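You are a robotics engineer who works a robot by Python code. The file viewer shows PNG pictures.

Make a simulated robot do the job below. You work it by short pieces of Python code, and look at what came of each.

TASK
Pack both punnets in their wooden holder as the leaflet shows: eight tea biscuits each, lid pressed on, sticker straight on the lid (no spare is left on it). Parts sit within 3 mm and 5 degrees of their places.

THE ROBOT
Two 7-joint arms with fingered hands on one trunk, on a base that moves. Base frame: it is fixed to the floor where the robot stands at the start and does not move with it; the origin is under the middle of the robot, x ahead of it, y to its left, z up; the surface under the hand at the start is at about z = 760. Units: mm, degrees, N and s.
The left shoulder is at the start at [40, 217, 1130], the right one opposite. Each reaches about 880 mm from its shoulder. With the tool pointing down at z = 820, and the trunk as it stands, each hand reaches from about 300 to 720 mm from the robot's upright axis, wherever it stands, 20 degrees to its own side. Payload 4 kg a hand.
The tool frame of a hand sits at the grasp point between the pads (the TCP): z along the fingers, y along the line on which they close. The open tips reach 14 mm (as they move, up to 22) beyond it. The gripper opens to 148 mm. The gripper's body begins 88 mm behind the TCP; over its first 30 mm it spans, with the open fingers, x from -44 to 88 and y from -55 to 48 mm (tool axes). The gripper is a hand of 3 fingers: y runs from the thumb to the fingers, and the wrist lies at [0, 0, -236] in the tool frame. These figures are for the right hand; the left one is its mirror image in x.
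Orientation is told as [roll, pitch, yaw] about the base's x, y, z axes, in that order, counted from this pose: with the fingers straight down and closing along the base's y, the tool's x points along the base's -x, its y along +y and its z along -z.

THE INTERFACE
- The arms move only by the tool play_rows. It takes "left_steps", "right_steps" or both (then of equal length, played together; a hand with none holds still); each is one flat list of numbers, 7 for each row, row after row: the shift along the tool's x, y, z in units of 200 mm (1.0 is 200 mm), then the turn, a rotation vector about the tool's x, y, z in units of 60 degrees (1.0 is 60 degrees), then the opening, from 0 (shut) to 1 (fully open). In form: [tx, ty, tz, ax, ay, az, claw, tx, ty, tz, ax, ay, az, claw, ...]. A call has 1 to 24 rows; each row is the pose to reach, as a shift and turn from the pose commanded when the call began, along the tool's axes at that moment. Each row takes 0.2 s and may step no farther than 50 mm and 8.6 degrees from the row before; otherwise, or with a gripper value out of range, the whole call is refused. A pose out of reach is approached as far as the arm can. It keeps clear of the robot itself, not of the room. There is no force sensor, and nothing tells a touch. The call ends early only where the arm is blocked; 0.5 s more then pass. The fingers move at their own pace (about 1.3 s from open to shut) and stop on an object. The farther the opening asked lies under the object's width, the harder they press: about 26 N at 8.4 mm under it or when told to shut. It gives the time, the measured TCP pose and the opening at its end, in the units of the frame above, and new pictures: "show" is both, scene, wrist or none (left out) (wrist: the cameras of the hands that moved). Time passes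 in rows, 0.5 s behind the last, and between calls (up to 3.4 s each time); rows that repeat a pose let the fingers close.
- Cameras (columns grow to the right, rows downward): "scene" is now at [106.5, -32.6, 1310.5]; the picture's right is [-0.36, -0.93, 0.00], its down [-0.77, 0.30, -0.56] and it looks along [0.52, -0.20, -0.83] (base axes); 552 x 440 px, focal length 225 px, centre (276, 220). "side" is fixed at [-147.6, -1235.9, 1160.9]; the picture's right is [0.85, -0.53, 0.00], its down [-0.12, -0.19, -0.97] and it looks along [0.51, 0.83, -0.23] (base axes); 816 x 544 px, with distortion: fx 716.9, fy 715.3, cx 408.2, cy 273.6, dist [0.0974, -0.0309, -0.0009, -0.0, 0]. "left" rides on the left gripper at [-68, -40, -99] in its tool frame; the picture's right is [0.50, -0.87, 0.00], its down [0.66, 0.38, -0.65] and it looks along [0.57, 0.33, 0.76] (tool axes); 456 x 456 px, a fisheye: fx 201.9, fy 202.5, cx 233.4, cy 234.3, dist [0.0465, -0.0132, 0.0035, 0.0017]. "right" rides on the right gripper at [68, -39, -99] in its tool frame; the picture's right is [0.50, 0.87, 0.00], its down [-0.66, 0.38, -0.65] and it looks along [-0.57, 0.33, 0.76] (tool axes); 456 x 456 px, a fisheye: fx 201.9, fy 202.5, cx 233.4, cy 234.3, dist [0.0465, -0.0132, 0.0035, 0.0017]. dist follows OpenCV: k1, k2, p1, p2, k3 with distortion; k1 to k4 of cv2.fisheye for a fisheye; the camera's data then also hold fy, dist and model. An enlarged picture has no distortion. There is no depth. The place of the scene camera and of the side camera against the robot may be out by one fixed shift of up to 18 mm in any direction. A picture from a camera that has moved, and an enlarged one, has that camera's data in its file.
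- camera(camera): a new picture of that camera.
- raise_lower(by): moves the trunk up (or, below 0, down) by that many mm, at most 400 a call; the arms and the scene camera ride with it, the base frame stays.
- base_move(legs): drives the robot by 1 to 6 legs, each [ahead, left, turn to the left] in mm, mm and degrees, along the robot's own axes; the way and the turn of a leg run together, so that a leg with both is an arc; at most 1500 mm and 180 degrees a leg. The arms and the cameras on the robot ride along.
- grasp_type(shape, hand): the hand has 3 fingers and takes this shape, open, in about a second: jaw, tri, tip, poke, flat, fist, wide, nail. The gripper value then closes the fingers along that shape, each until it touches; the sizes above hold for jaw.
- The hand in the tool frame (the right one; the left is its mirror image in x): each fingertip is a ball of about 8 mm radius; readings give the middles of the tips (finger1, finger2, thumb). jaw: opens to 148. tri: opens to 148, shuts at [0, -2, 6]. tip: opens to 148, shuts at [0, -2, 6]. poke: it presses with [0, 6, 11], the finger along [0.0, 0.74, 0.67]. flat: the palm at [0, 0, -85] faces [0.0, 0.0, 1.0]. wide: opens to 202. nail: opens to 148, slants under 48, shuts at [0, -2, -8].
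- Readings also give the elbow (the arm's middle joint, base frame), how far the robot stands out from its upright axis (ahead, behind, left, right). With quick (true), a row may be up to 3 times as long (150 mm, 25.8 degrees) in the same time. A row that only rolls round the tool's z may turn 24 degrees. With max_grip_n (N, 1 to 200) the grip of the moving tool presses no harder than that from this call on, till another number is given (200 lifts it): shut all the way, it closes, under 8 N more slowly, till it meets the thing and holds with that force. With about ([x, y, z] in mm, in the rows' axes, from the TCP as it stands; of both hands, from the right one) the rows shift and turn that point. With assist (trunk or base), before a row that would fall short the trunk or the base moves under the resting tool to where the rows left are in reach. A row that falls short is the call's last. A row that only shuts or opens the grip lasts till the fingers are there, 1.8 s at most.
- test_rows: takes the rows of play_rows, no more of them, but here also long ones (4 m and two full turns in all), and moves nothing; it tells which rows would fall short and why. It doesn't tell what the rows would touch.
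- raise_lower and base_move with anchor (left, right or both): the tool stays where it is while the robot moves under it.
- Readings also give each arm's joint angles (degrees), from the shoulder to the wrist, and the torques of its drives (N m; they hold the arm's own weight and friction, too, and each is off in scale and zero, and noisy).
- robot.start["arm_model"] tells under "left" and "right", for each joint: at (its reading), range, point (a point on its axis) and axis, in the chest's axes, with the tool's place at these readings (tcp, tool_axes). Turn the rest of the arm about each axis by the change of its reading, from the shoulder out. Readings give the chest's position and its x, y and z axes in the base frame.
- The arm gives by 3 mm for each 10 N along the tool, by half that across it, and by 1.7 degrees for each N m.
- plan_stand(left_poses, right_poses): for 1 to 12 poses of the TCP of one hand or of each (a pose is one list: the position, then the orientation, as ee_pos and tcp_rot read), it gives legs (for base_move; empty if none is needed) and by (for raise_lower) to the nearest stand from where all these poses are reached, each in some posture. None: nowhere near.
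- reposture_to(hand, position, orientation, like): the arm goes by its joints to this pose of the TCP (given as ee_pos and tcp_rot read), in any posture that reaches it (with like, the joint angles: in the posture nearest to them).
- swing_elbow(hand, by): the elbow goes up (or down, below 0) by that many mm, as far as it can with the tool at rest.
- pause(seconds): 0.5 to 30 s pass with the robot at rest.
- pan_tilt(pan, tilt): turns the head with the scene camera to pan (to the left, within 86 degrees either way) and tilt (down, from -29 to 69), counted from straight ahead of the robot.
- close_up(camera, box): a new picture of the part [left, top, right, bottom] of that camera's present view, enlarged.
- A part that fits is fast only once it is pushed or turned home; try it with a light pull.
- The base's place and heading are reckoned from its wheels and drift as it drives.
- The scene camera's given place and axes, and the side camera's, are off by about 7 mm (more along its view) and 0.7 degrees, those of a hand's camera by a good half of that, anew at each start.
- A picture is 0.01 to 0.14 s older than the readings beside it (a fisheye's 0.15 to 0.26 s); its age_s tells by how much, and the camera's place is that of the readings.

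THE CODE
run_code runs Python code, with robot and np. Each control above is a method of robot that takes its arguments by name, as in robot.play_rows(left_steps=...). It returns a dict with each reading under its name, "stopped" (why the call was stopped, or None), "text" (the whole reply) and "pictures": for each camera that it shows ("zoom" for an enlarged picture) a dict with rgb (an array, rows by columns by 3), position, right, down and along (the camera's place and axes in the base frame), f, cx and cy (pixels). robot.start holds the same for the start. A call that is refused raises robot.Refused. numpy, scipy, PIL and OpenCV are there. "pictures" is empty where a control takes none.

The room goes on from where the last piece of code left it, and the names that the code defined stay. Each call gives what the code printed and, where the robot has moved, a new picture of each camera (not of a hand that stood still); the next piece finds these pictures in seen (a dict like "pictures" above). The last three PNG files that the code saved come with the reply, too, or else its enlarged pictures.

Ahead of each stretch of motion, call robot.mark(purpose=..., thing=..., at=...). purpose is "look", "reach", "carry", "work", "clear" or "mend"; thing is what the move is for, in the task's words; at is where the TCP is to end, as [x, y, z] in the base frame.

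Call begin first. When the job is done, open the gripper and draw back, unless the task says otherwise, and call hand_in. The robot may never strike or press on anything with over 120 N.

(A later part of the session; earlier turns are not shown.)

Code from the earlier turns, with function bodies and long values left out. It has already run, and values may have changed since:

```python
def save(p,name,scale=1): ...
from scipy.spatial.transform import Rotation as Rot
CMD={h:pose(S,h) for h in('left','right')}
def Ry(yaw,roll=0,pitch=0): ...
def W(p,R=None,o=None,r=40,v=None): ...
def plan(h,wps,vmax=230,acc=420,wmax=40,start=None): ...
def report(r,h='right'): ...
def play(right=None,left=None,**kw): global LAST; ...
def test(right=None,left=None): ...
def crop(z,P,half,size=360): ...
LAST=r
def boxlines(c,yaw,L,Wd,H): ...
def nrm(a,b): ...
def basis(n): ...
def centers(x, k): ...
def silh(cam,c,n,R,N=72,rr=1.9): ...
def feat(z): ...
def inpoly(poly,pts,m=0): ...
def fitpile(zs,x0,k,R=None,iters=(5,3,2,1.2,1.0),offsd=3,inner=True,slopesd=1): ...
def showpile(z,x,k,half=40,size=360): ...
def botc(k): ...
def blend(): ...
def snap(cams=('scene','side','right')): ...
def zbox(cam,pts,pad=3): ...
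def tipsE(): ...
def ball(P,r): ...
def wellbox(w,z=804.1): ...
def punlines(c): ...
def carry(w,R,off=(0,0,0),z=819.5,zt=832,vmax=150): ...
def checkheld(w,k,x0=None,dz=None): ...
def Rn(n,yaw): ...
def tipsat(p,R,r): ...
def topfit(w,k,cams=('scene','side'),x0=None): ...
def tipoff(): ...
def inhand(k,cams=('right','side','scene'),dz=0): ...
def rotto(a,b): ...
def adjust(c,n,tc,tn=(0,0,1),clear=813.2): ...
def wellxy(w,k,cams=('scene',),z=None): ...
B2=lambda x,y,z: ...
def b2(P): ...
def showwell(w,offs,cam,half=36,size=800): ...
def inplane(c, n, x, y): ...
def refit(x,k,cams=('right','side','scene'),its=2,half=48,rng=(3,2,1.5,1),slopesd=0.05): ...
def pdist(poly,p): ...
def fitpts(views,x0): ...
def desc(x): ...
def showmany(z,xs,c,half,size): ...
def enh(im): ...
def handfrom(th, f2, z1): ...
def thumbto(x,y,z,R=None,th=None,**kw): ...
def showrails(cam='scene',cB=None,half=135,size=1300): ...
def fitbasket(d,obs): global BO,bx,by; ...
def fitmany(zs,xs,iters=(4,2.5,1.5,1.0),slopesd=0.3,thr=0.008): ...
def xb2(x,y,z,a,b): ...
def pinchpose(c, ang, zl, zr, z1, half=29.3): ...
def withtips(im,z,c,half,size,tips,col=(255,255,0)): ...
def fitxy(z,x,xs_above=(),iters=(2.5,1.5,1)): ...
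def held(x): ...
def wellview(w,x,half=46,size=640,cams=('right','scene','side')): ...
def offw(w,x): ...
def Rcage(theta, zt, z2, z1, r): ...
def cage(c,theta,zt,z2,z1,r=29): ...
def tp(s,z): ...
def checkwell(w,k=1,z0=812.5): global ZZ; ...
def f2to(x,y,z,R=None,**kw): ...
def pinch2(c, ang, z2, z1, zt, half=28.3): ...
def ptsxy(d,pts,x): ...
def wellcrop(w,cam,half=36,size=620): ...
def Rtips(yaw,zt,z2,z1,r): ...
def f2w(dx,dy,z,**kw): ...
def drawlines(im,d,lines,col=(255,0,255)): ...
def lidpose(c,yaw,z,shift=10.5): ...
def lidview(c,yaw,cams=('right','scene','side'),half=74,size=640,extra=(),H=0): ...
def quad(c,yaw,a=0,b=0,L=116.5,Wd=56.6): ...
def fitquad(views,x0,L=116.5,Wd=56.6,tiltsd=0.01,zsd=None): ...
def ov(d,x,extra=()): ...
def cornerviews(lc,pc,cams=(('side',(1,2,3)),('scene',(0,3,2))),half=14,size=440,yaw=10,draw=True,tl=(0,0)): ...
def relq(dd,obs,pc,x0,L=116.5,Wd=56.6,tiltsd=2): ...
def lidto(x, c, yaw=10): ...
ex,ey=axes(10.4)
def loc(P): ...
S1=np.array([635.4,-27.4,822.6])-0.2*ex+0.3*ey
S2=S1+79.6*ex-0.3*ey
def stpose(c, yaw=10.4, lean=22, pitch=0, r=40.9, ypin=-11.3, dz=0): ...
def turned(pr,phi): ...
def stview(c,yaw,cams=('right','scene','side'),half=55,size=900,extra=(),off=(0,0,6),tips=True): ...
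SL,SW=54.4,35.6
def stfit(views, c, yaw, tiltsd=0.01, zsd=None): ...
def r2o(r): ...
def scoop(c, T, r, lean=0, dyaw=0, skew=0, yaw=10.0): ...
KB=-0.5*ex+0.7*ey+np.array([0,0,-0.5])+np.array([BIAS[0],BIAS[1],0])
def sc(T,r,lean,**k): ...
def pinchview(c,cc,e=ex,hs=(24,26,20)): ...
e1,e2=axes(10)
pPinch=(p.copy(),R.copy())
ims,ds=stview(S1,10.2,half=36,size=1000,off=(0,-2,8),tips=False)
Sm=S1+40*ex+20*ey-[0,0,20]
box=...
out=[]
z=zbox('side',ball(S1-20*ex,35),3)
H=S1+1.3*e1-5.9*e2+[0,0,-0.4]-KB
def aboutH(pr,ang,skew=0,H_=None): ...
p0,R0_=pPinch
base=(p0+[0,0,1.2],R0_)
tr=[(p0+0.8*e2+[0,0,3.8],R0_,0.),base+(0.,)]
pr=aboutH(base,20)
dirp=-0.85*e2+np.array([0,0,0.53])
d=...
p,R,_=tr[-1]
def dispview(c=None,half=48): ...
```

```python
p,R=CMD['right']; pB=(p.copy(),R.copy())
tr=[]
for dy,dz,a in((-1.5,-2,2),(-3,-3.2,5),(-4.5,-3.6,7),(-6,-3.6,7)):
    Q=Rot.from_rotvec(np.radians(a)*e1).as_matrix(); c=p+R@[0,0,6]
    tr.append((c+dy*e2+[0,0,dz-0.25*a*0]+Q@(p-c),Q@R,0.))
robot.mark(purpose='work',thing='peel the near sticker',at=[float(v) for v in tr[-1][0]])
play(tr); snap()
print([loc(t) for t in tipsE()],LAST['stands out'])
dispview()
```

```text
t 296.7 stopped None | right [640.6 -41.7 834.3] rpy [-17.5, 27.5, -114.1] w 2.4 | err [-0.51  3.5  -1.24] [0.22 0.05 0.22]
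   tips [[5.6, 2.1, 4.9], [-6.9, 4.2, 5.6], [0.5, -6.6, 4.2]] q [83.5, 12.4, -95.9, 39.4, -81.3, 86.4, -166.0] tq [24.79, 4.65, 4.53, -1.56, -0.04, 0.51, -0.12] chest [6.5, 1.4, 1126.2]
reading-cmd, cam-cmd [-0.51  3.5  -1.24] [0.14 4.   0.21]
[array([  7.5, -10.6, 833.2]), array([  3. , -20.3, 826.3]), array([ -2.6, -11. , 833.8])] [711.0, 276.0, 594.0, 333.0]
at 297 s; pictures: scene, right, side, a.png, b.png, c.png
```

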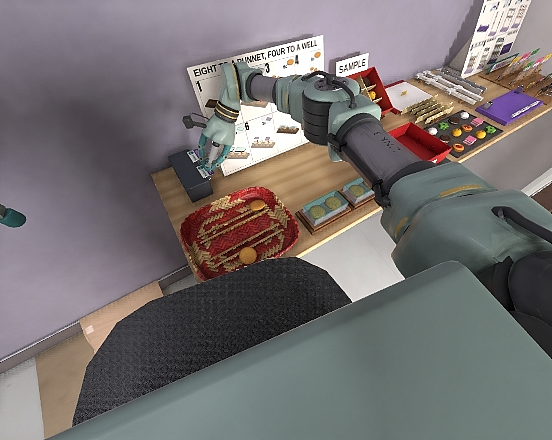

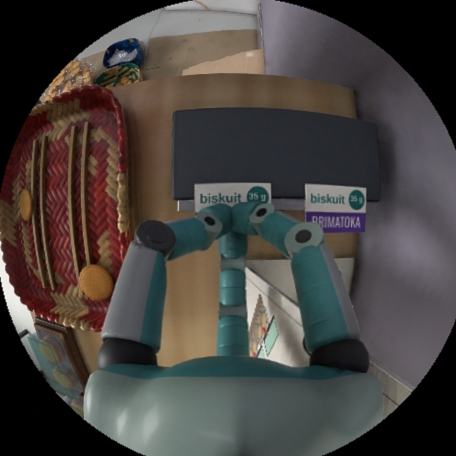

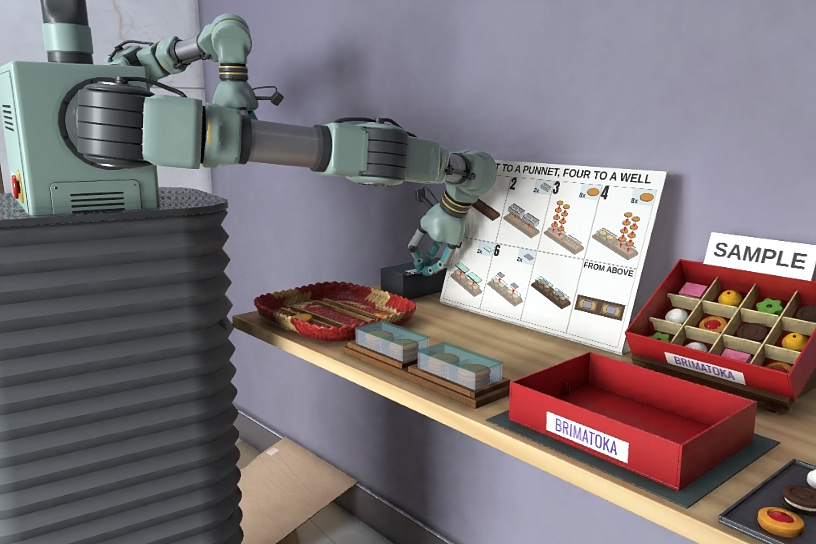

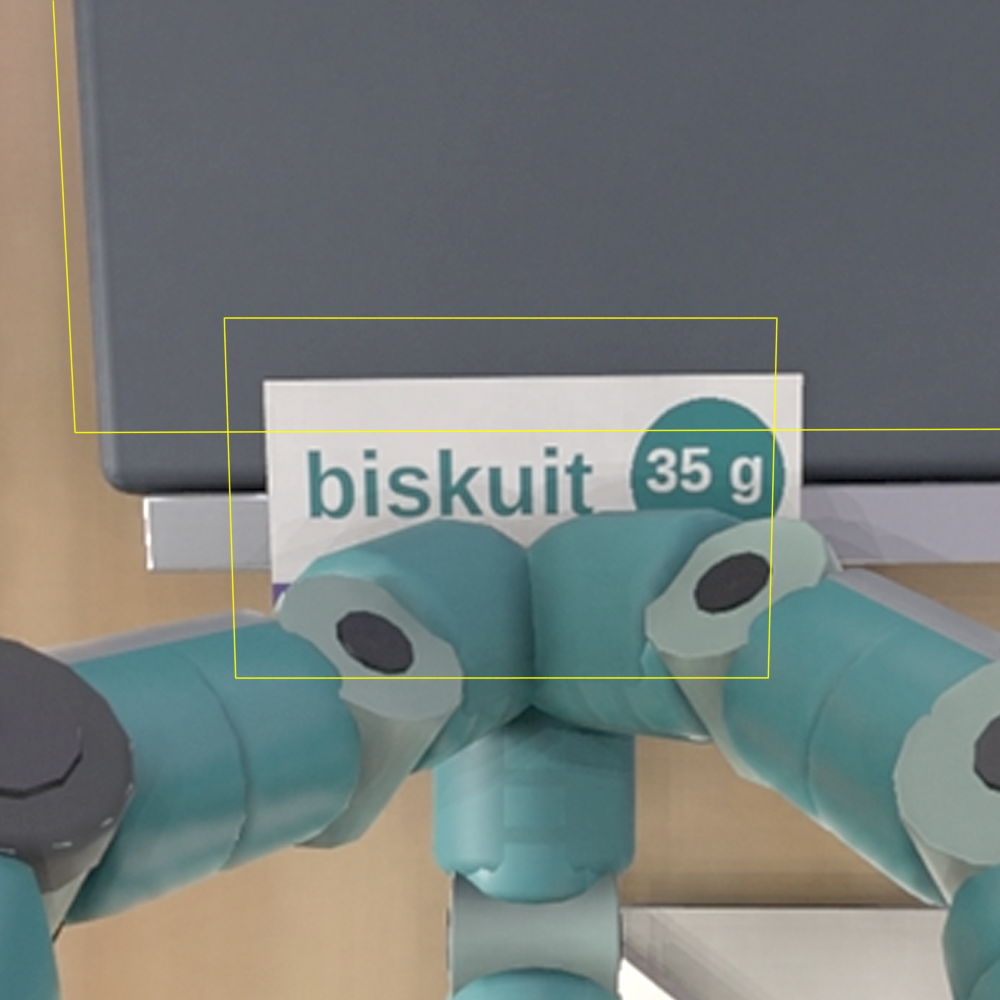

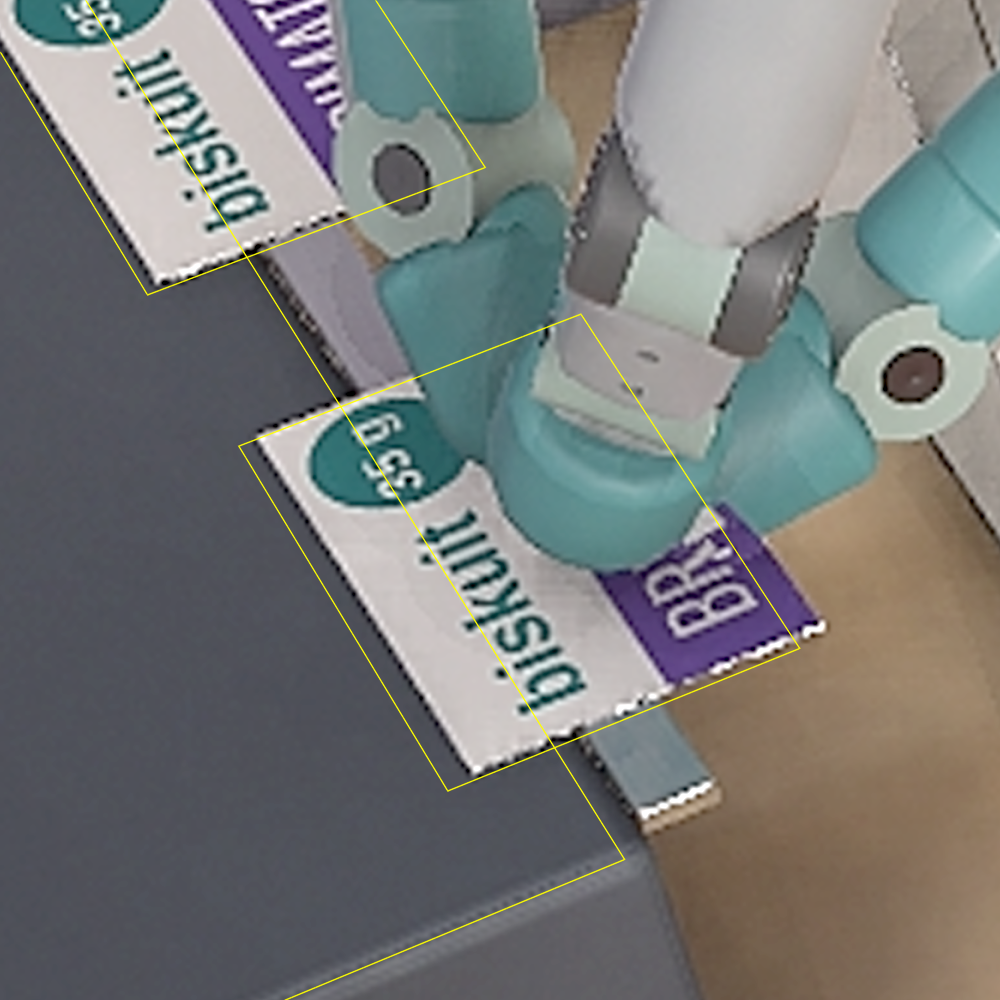

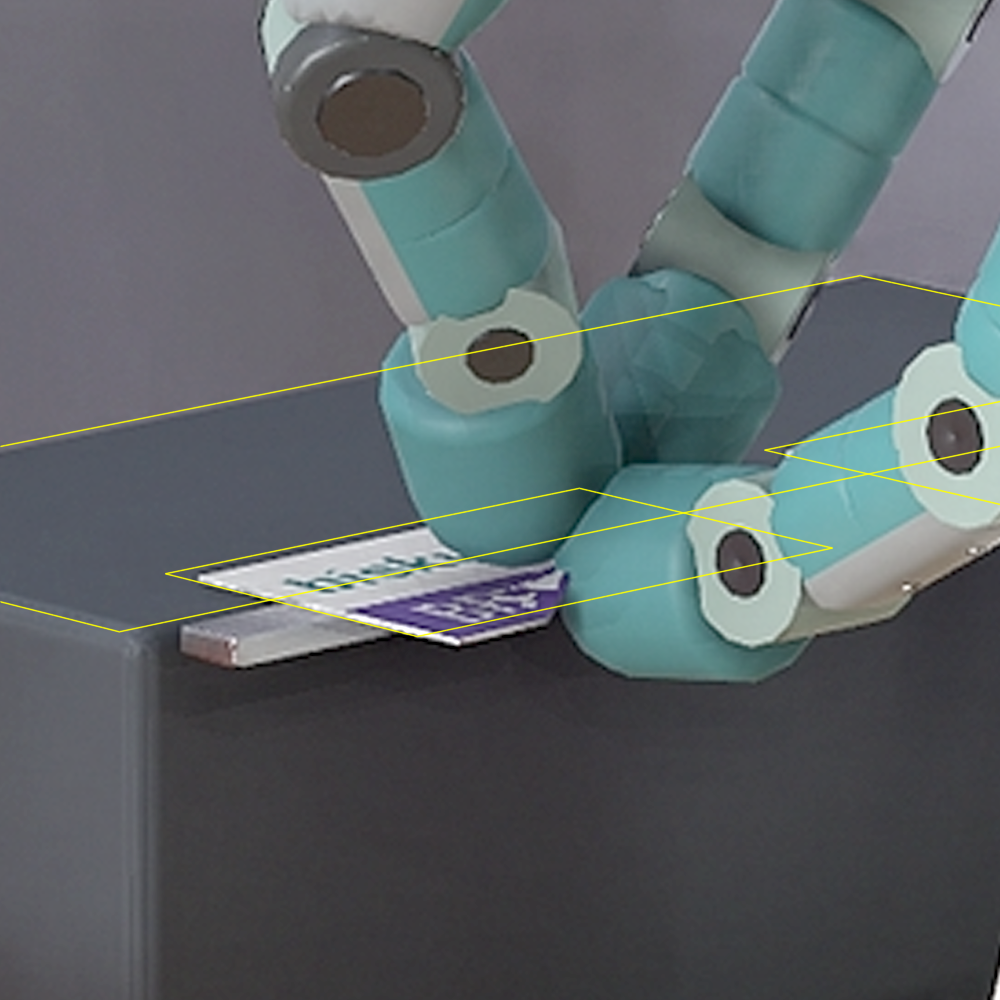

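```python
r=robot.pause(seconds=2.5); LAST=r; report(r); snap()
dispview()
```

```text
t 299.2 stopped None | right [641.3 -42.  833.6] rpy [-17.6, 27.5, -114.0] w 2.4 | err [ 0.19  3.2  -1.94] [0.26 0.13 0.36]
   tips [[5.6, 2.1, 4.9], [-6.9, 4.2, 5.6], [0.5, -6.6, 4.2]] q [83.5, 12.4, -95.9, 39.2, -81.3, 86.5, -166.2] tq [25.0, 3.62, 4.4, -1.21, 0.03, 0.43, -0.08] chest [6.4, 1.2, 1126.2]
reading-cmd, cam-cmd [ 0.19  3.2  -1.94] [-0.67  5.34 -1.01]
at 299 s; pictures: scene, side, a.png, b.png, c.png
```

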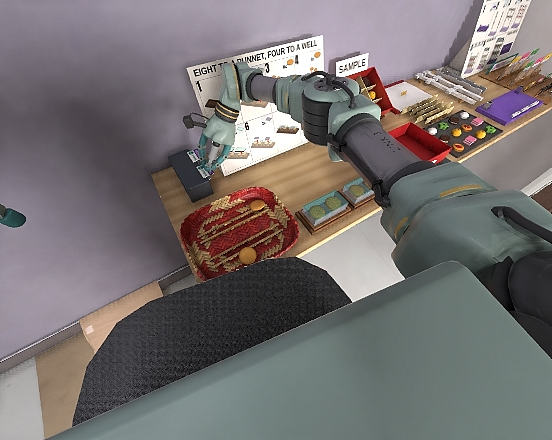

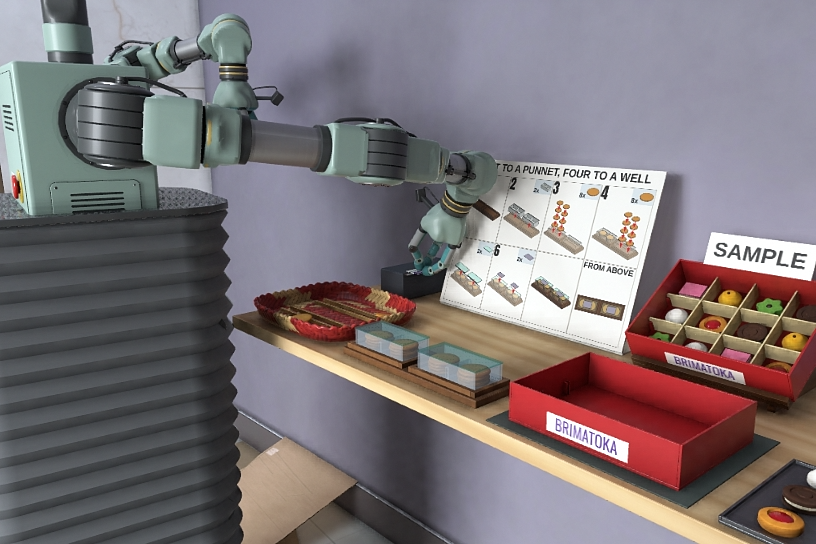

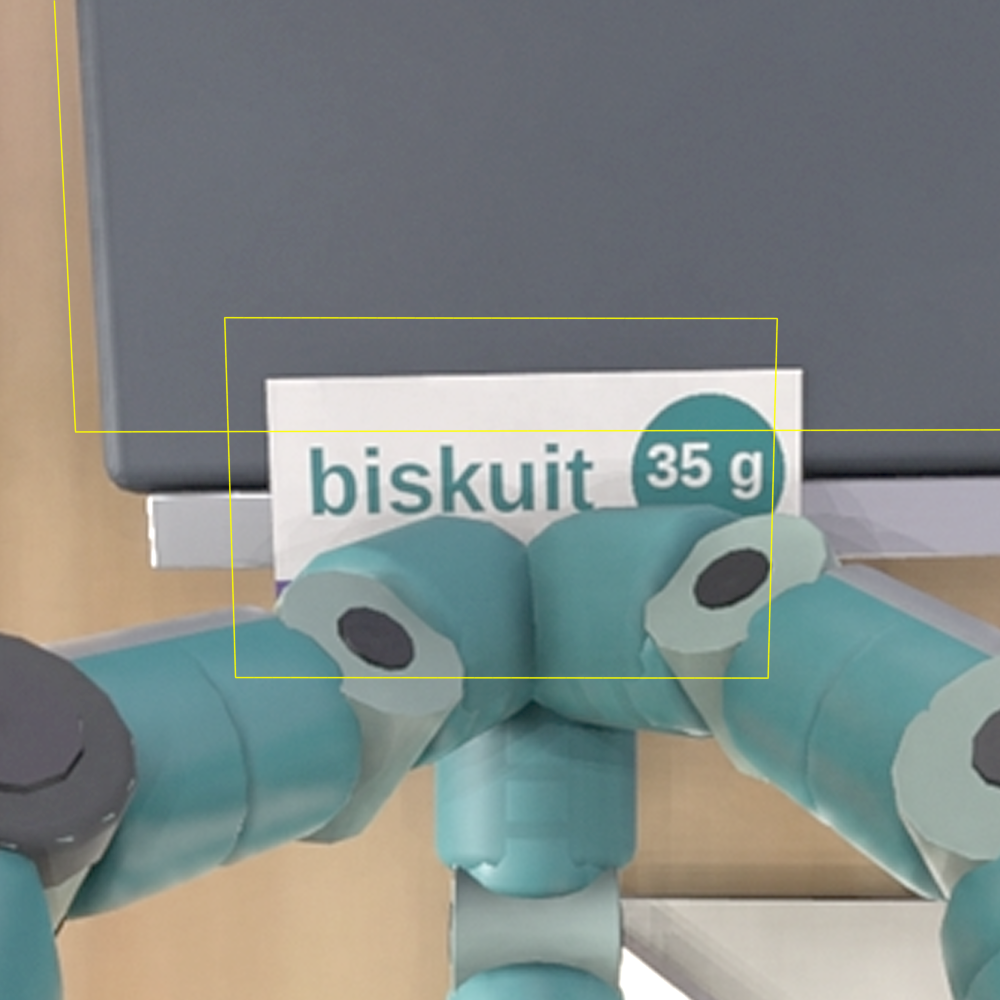

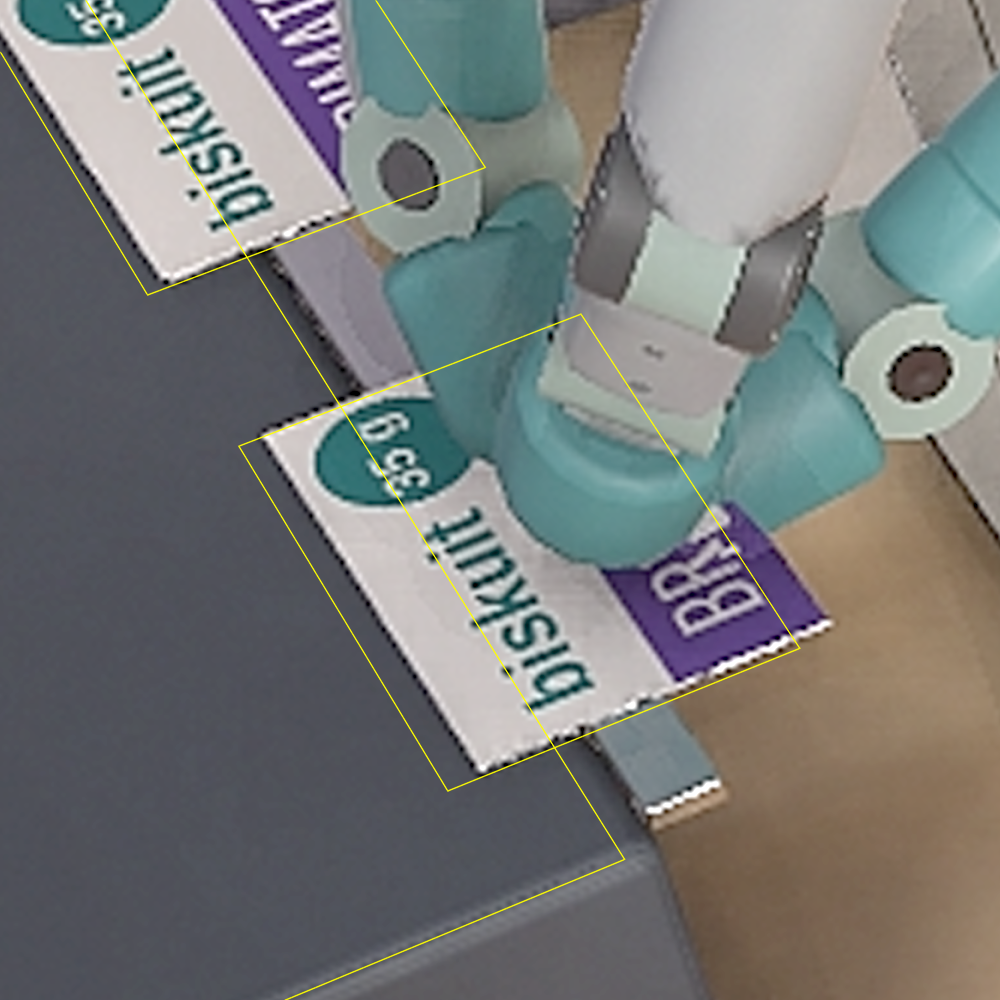

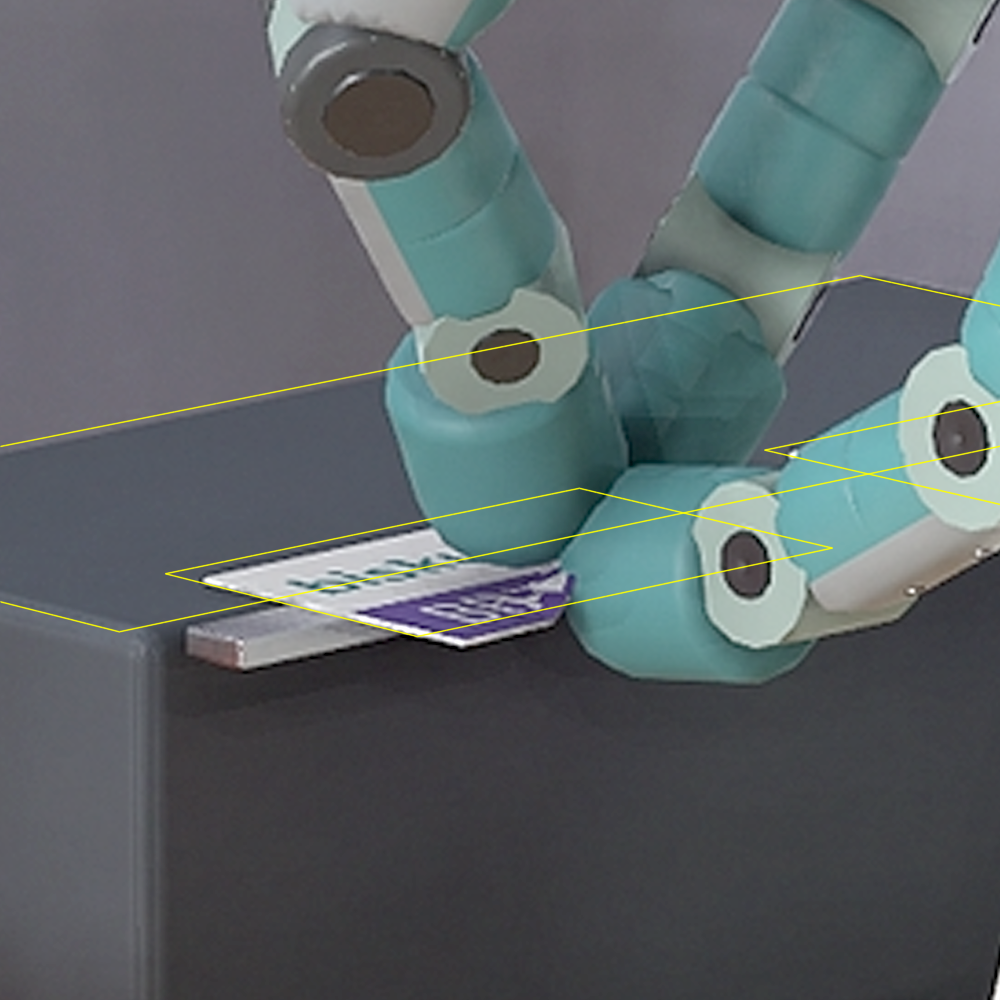

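```python
def Rlean(yaw,ly,lx):
    # hand with its wrist leaning ly toward +y' and lx toward -x'
    return Rot.from_rotvec(np.radians(-lx)*e2).as_matrix()@Rot.from_rotvec(np.radians(-ly)*e1).as_matrix()@Ry(yaw)
RLh=Rlean(60,25,10); Pp=S1+6*e1+43*e2; Pp[2]=821.3
tips0=np.array([[7,4,6],[-7,4,6],[0,-8,6]])@RLh.T; low=tips0[np.argmin(tips0[:,2])]
pLc=Pp+[0,0,7.5]-low; print(pLc,loc(pLc),loc(pLc+RLh@[-68,-39,-99]),loc(pLc+RLh@[0,0,-236]))
pl0,Rl0=CMD['left']
trl=plan('left',[W(pLc-30*e1+55*e2+[0,0,70],RLh,r=45),W(pLc+[0,0,8],RLh,v=110)],vmax=220,wmax=40)
trl=[(p,R,148. if i<1 else 0.) for i,(p,R,_) in enumerate(trl)]
test(left=trl)
for p,R,o in trl[::2]: print(loc(p),o)
```

```text
[631.5   11.15 837.21] [  3.3  38.3 837.2] [ 62.7 104.2 927.1] [ -33.1  138.3 1047.8]
15 rows: every row is in reach
left fingertips at the last pose, as now bent (base frame): [[639.0, 87.0, 808.0], [560.0, -27.0, 837.0], [697.0, -25.0, 872.0]]
[-188.   361.4 1052.5] 148.0
[-157.3  310.6 1024.9] 0.0
[-116.3  242.6  988.1] 0.0
[-75.2 174.6 951.2] 0.0
[-38.6 113.7 917.4] 0.0
[-22.   85.  895.4] 0.0
[ -6.5  56.7 865.9] 0.0
[  3.3  38.3 845.2] 0.0
at 299 s; pictures: scene, side
```

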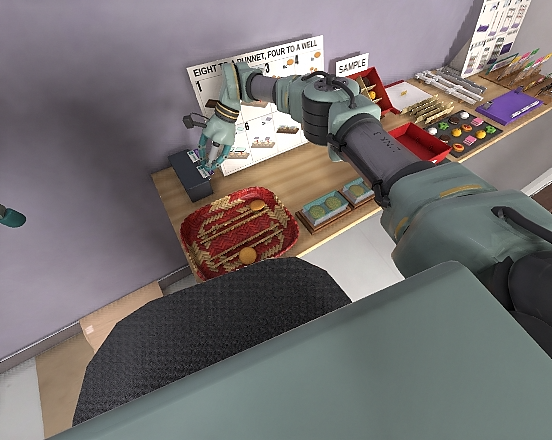

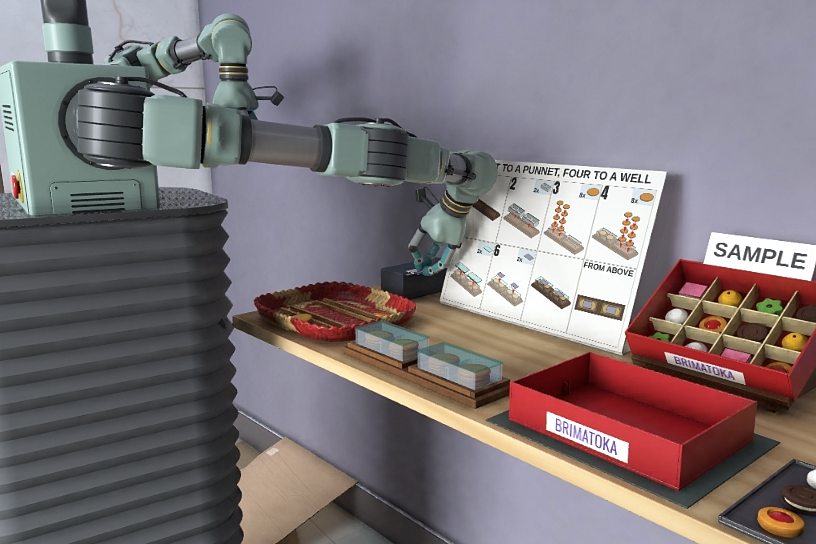

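```python
pLc=pLc+4*e2
trl=plan('left',[W(pLc-30*e1+55*e2+[0,0,70],RLh,r=45),W(pLc+[0,0,8],RLh,v=110)],vmax=220,wmax=40)
trl=[(p,R,148. if i<1 else 0.) for i,(p,R,_) in enumerate(trl)]
p,R=CMD['right']; trr=[(p+k*(3*e2-[0,0,1.2]),R,0.) for k in(.5,1)]
robot.mark(purpose='reach',thing='sticker dispenser, to hold it down',at=[float(v) for v in trl[-1][0]])
play(right=trr,left=trl,max_grip_n=18); snap()
def wide(c,half=130):
    for cam,n in(('side','a'),('scene','b')):
        z=zbox(cam,ball(c,half+10),3); d=crop(z,c,half,1100); save(drawlines(enh(d['rgb']).copy(),d,[box[0]],(255,255,0)),n+'.png')
wide(S1+20*ey+[0,0,50])
```

```text
t 302.8 stopped None | right [641.5 -41.8 833.5] rpy [-17.6, 27.3, -114.2] w 2.4 | err [ 0.91  0.45 -0.84] [0.07 0.21 0.16]
   tips [[5.6, 2.1, 4.9], [-6.9, 4.2, 5.6], [0.5, -6.6, 4.2]] q [83.5, 12.3, -96.0, 39.5, -81.4, 86.3, -165.6] tq [23.94, 1.67, 4.59, -0.8, 0.33, 0.24, -0.12] chest [7.2, -0.9, 1127.2]
t 302.8 stopped None | left [630.3  17.8 844.7] rpy [-24.1, 11.7, 55.0] w 64.9 | err [-0.51  2.71 -0.51] [ 0.25 -0.09 -0.22]
   tips [[-36.0, 21.1, 7.0], [33.2, 19.3, 5.3], [0.3, -41.5, 6.3]] q [76.9, 20.7, -79.7, 76.6, -123.1, 77.6, -0.4] tq [20.56, 0.76, 7.95, 0.9, -0.13, -0.62, 0.04] chest [7.2, -0.9, 1127.2]
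reading-cmd, cam-cmd [ 0.91  0.45 -0.84] [0.01 2.51 0.02]
at 305 s; pictures: scene, left, side, a.png, b.png
```

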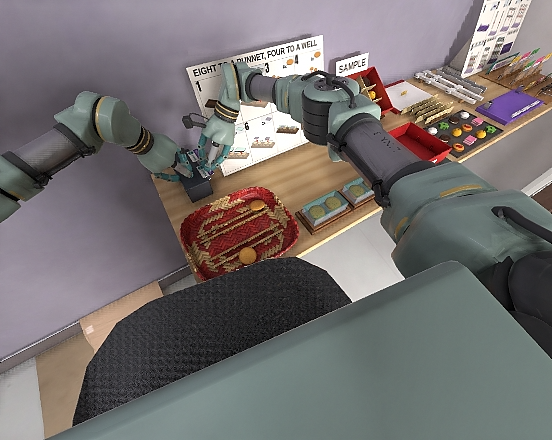

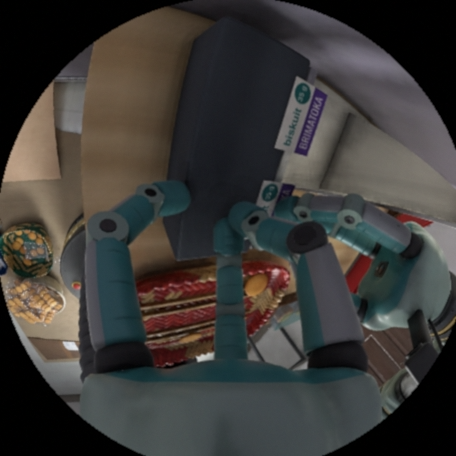

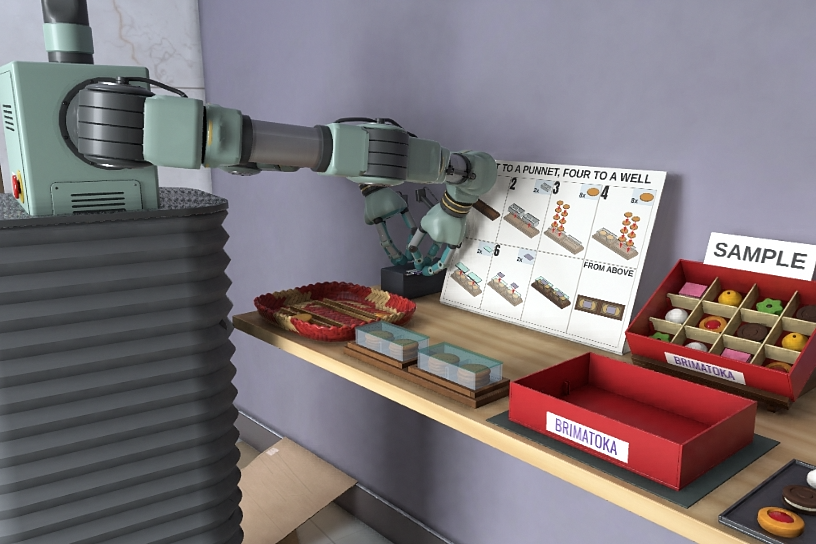

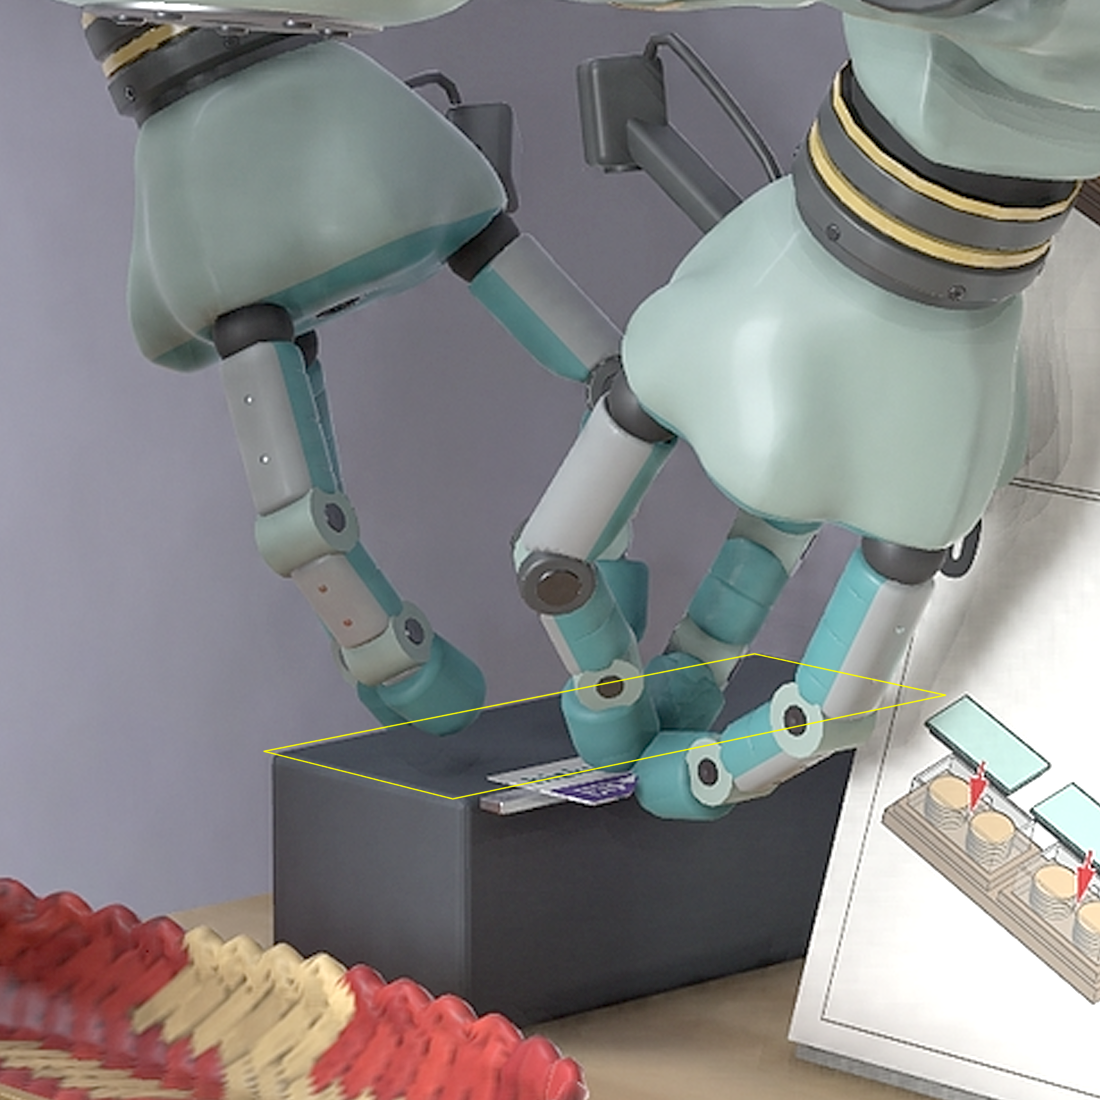

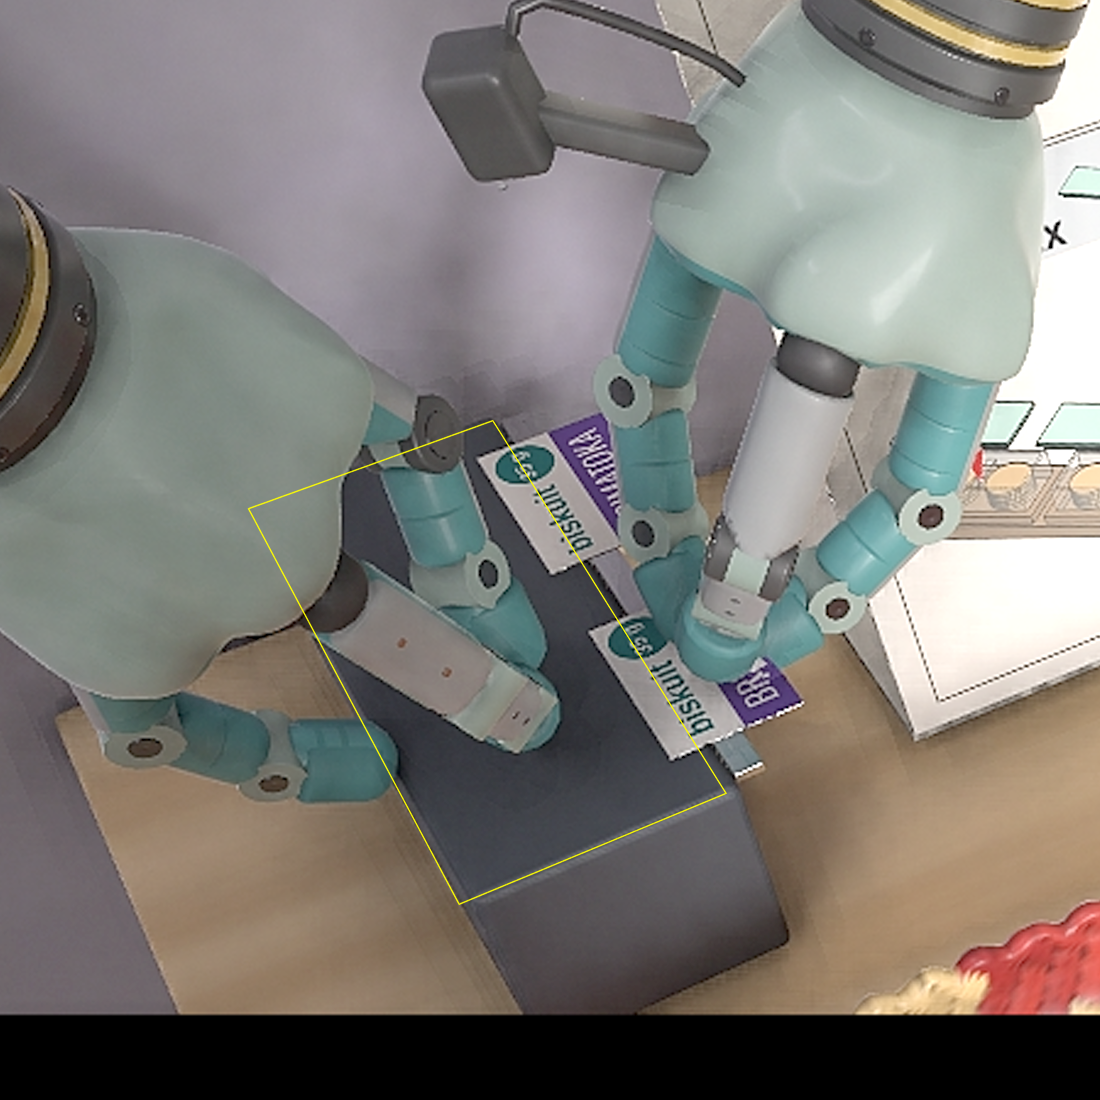

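```python
p,R=CMD['left']
robot.mark(purpose='reach',thing='sticker dispenser, to hold it down',at=[float(v) for v in pLc])
up=p+[0,0,10]+2*e2
play(left=[(p+[0,0,6]+2*e2,R,0.),(up,R,0.),(up,R,0.),(up,R,0.)],max_grip_n=200)
print(LAST['right_ee_pos'],LAST['right_joint torques'])
if LAST['left_width']<8:
    trl=plan('left',[W(pLc-2.5*e2+[0,0,0.5],R)],vmax=45)
    play(left=trl)
snap(); wide(S1+20*ey+[0,0,30],90)
```

```text
t 307.4 stopped None | left [629.2  18.9 854.4] rpy [-24.1, 12.1, 55.2] w 4.1 | err [-1.26  1.84 -0.81] [-0.08  0.14 -0.02]
   tips [[-22.0, 12.7, 6.0], [4.9, 5.2, 7.2], [0.3, -6.7, 7.0]] q [77.8, 21.1, -79.3, 77.2, -122.4, 78.5, -0.3] tq [20.11, 1.58, 7.22, 0.91, -0.1, -0.3, 0.02] chest [7.3, -1.1, 1127.2]
[641.5, -41.9, 833.4] [23.44, 2.18, 4.26, -0.58, 0.14, 0.25, -0.08]
t 308.7 stopped None | left [630.7  16.4 837.9] rpy [-24.1, 12.1, 55.2] w 0.1 | err [-0.54  3.77  0.19] [-0.08  0.14 -0.02]
   tips [[-7.8, 3.4, 5.6], [4.9, 5.2, 7.2], [0.3, -6.7, 7.0]] q [76.3, 20.2, -79.7, 75.8, -122.9, 76.9, -0.4] tq [19.48, 0.7, 6.79, 0.66, 0.01, -0.17, 0.04] chest [7.0, -0.8, 1127.2]
reading-cmd, cam-cmd [ 0.81  0.35 -0.84] [0.44 1.75 0.02]
at 309 s; pictures: scene, left, side, a.png, b.png
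```

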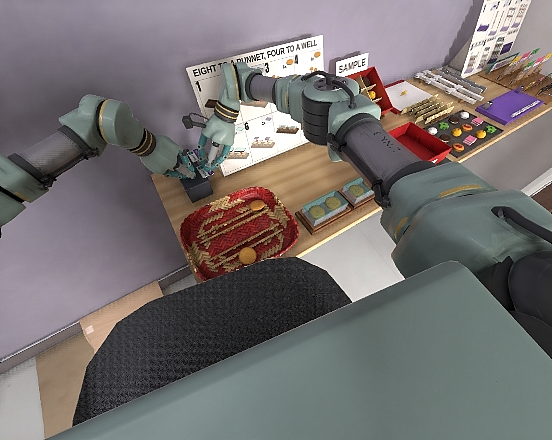

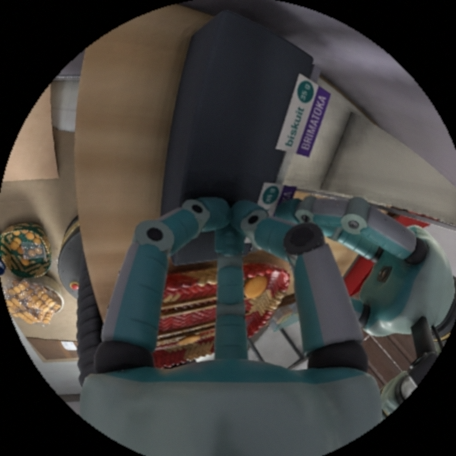

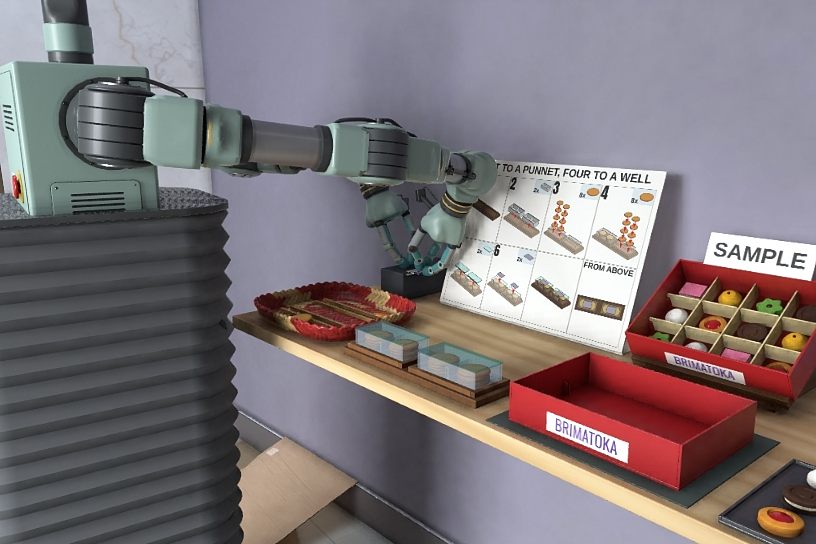

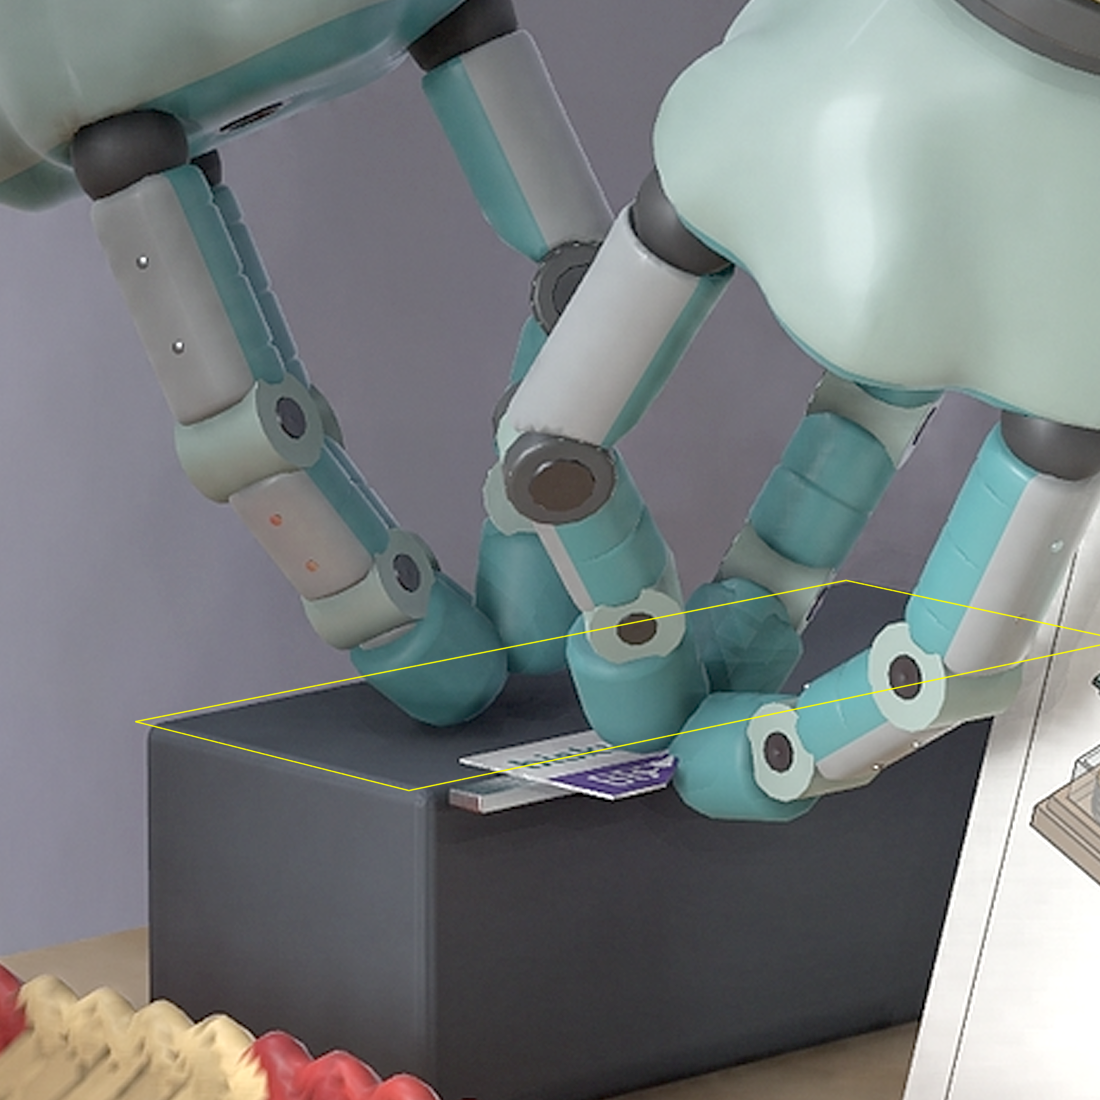

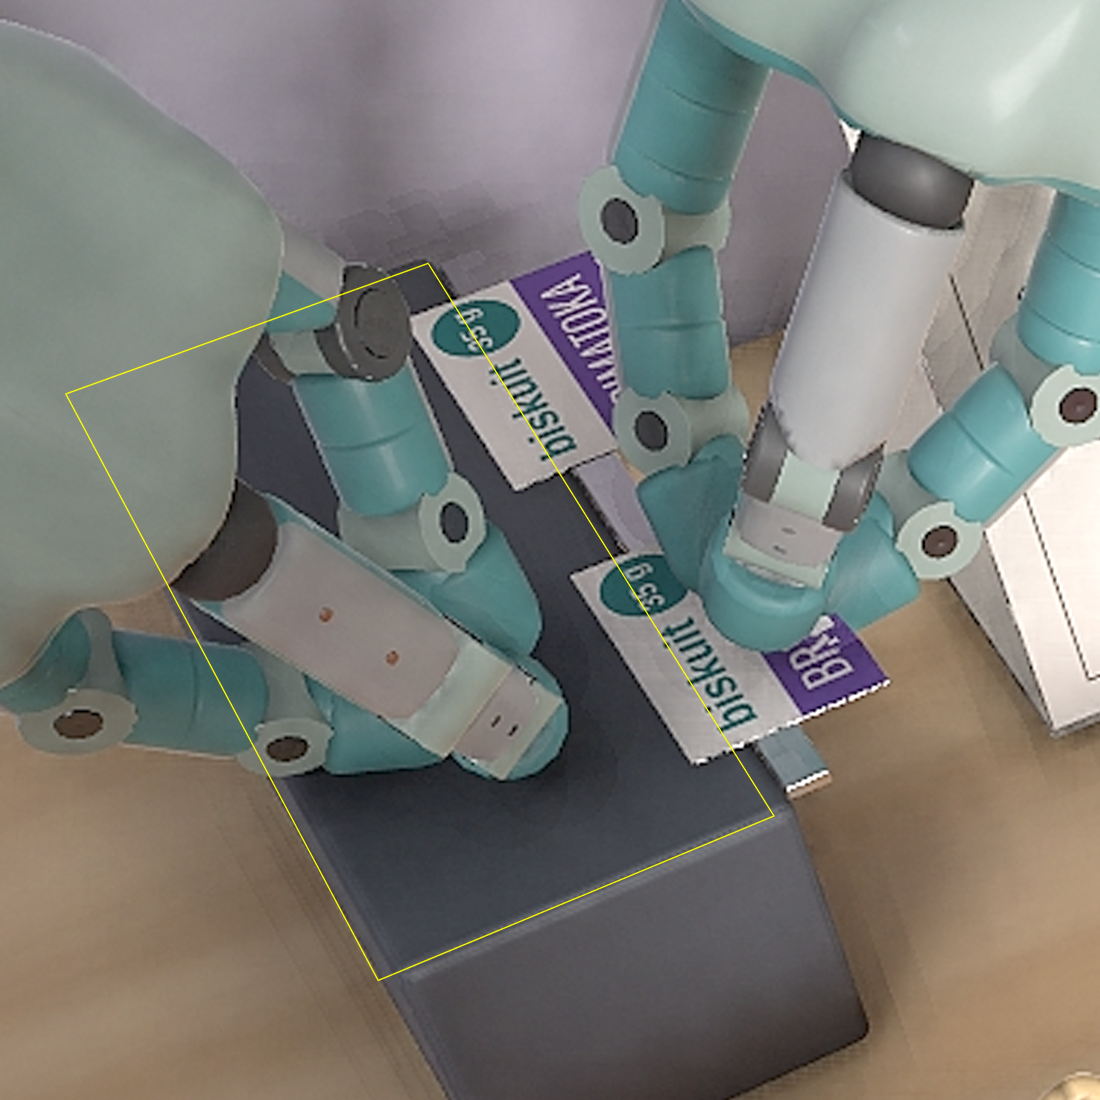

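```python
p,R=CMD['left']
trl=[(p-4*e2+[0,0,1],R,0.),(p-8*e2,R,0.)]+[(p-8*e2-[0,0,d],R,0.) for d in(3,6,9)]
robot.mark(purpose='work',thing='hold the sticker dispenser down',at=[float(v) for v in trl[-1][0]])
play(left=trl)
p,R=CMD['right']; pRel=(p.copy(),R.copy()); dirp=-0.4*e2+np.array([0,0,0.92])
tr=[(p+d*dirp,R,0.) for d in(2,4,6,7.5)]
robot.mark(purpose='work',thing='peel the near sticker',at=[float(v) for v in tr[-1][0]])
play(tr,max_grip_n=24); report(LAST,'left'); snap()
dispview()
```

```text
t 310.1 stopped None | left [631.1   7.8 835.9] rpy [-24.6, 12.2, 55.0] w 0.1 | err [-1.53  3.05  7.19] [-0.44 -0.21 -0.12]
   tips [[-7.7, 3.0, 5.2], [2.8, 4.3, 6.2], [-0.7, -5.4, 6.3]] q [76.0, 19.0, -79.7, 74.5, -123.0, 76.4, -0.3] tq [12.56, 1.79, 3.19, -1.51, -0.66, -0.03, -0.07] chest [5.9, -0.2, 1126.8]
t 311.1 stopped None | right [640.7 -41.2 835. ] rpy [-17.6, 27.2, -114.0] w 1.6 | err [-0.41  4.   -6.24] [-0.02  0.25  0.36]
   tips [[5.1, 2.9, 5.4], [-6.7, 4.8, 5.6], [-0.5, -6.1, 4.9]] q [83.6, 12.1, -96.1, 39.0, -81.4, 86.7, -166.0] tq [29.1, 3.19, 5.92, -0.75, 0.77, 0.91, -0.05] chest [5.7, 0.5, 1127.2]
t 311.1 stopped None | left [631.2   7.7 835.8] rpy [-24.4, 12.4, 55.0] w 0.1 | err [-1.43  2.95  7.09] [-0.49  0.07 -0.16]
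   tips [[-5.4, 2.6, 5.1], [2.8, 4.3, 6.2], [-0.7, -5.4, 6.3]] q [76.1, 19.0, -79.6, 74.6, -122.9, 76.5, -0.3] tq [12.92, 2.19, 3.59, -1.07, -0.97, -0.14, -0.05] chest [5.7, 0.5, 1127.2]
reading-cmd, cam-cmd [-0.41  4.   -6.24] [-0.62  3.69 -5.24]
at 311 s; pictures: scene, left, side, a.png, b.png, c.png
```

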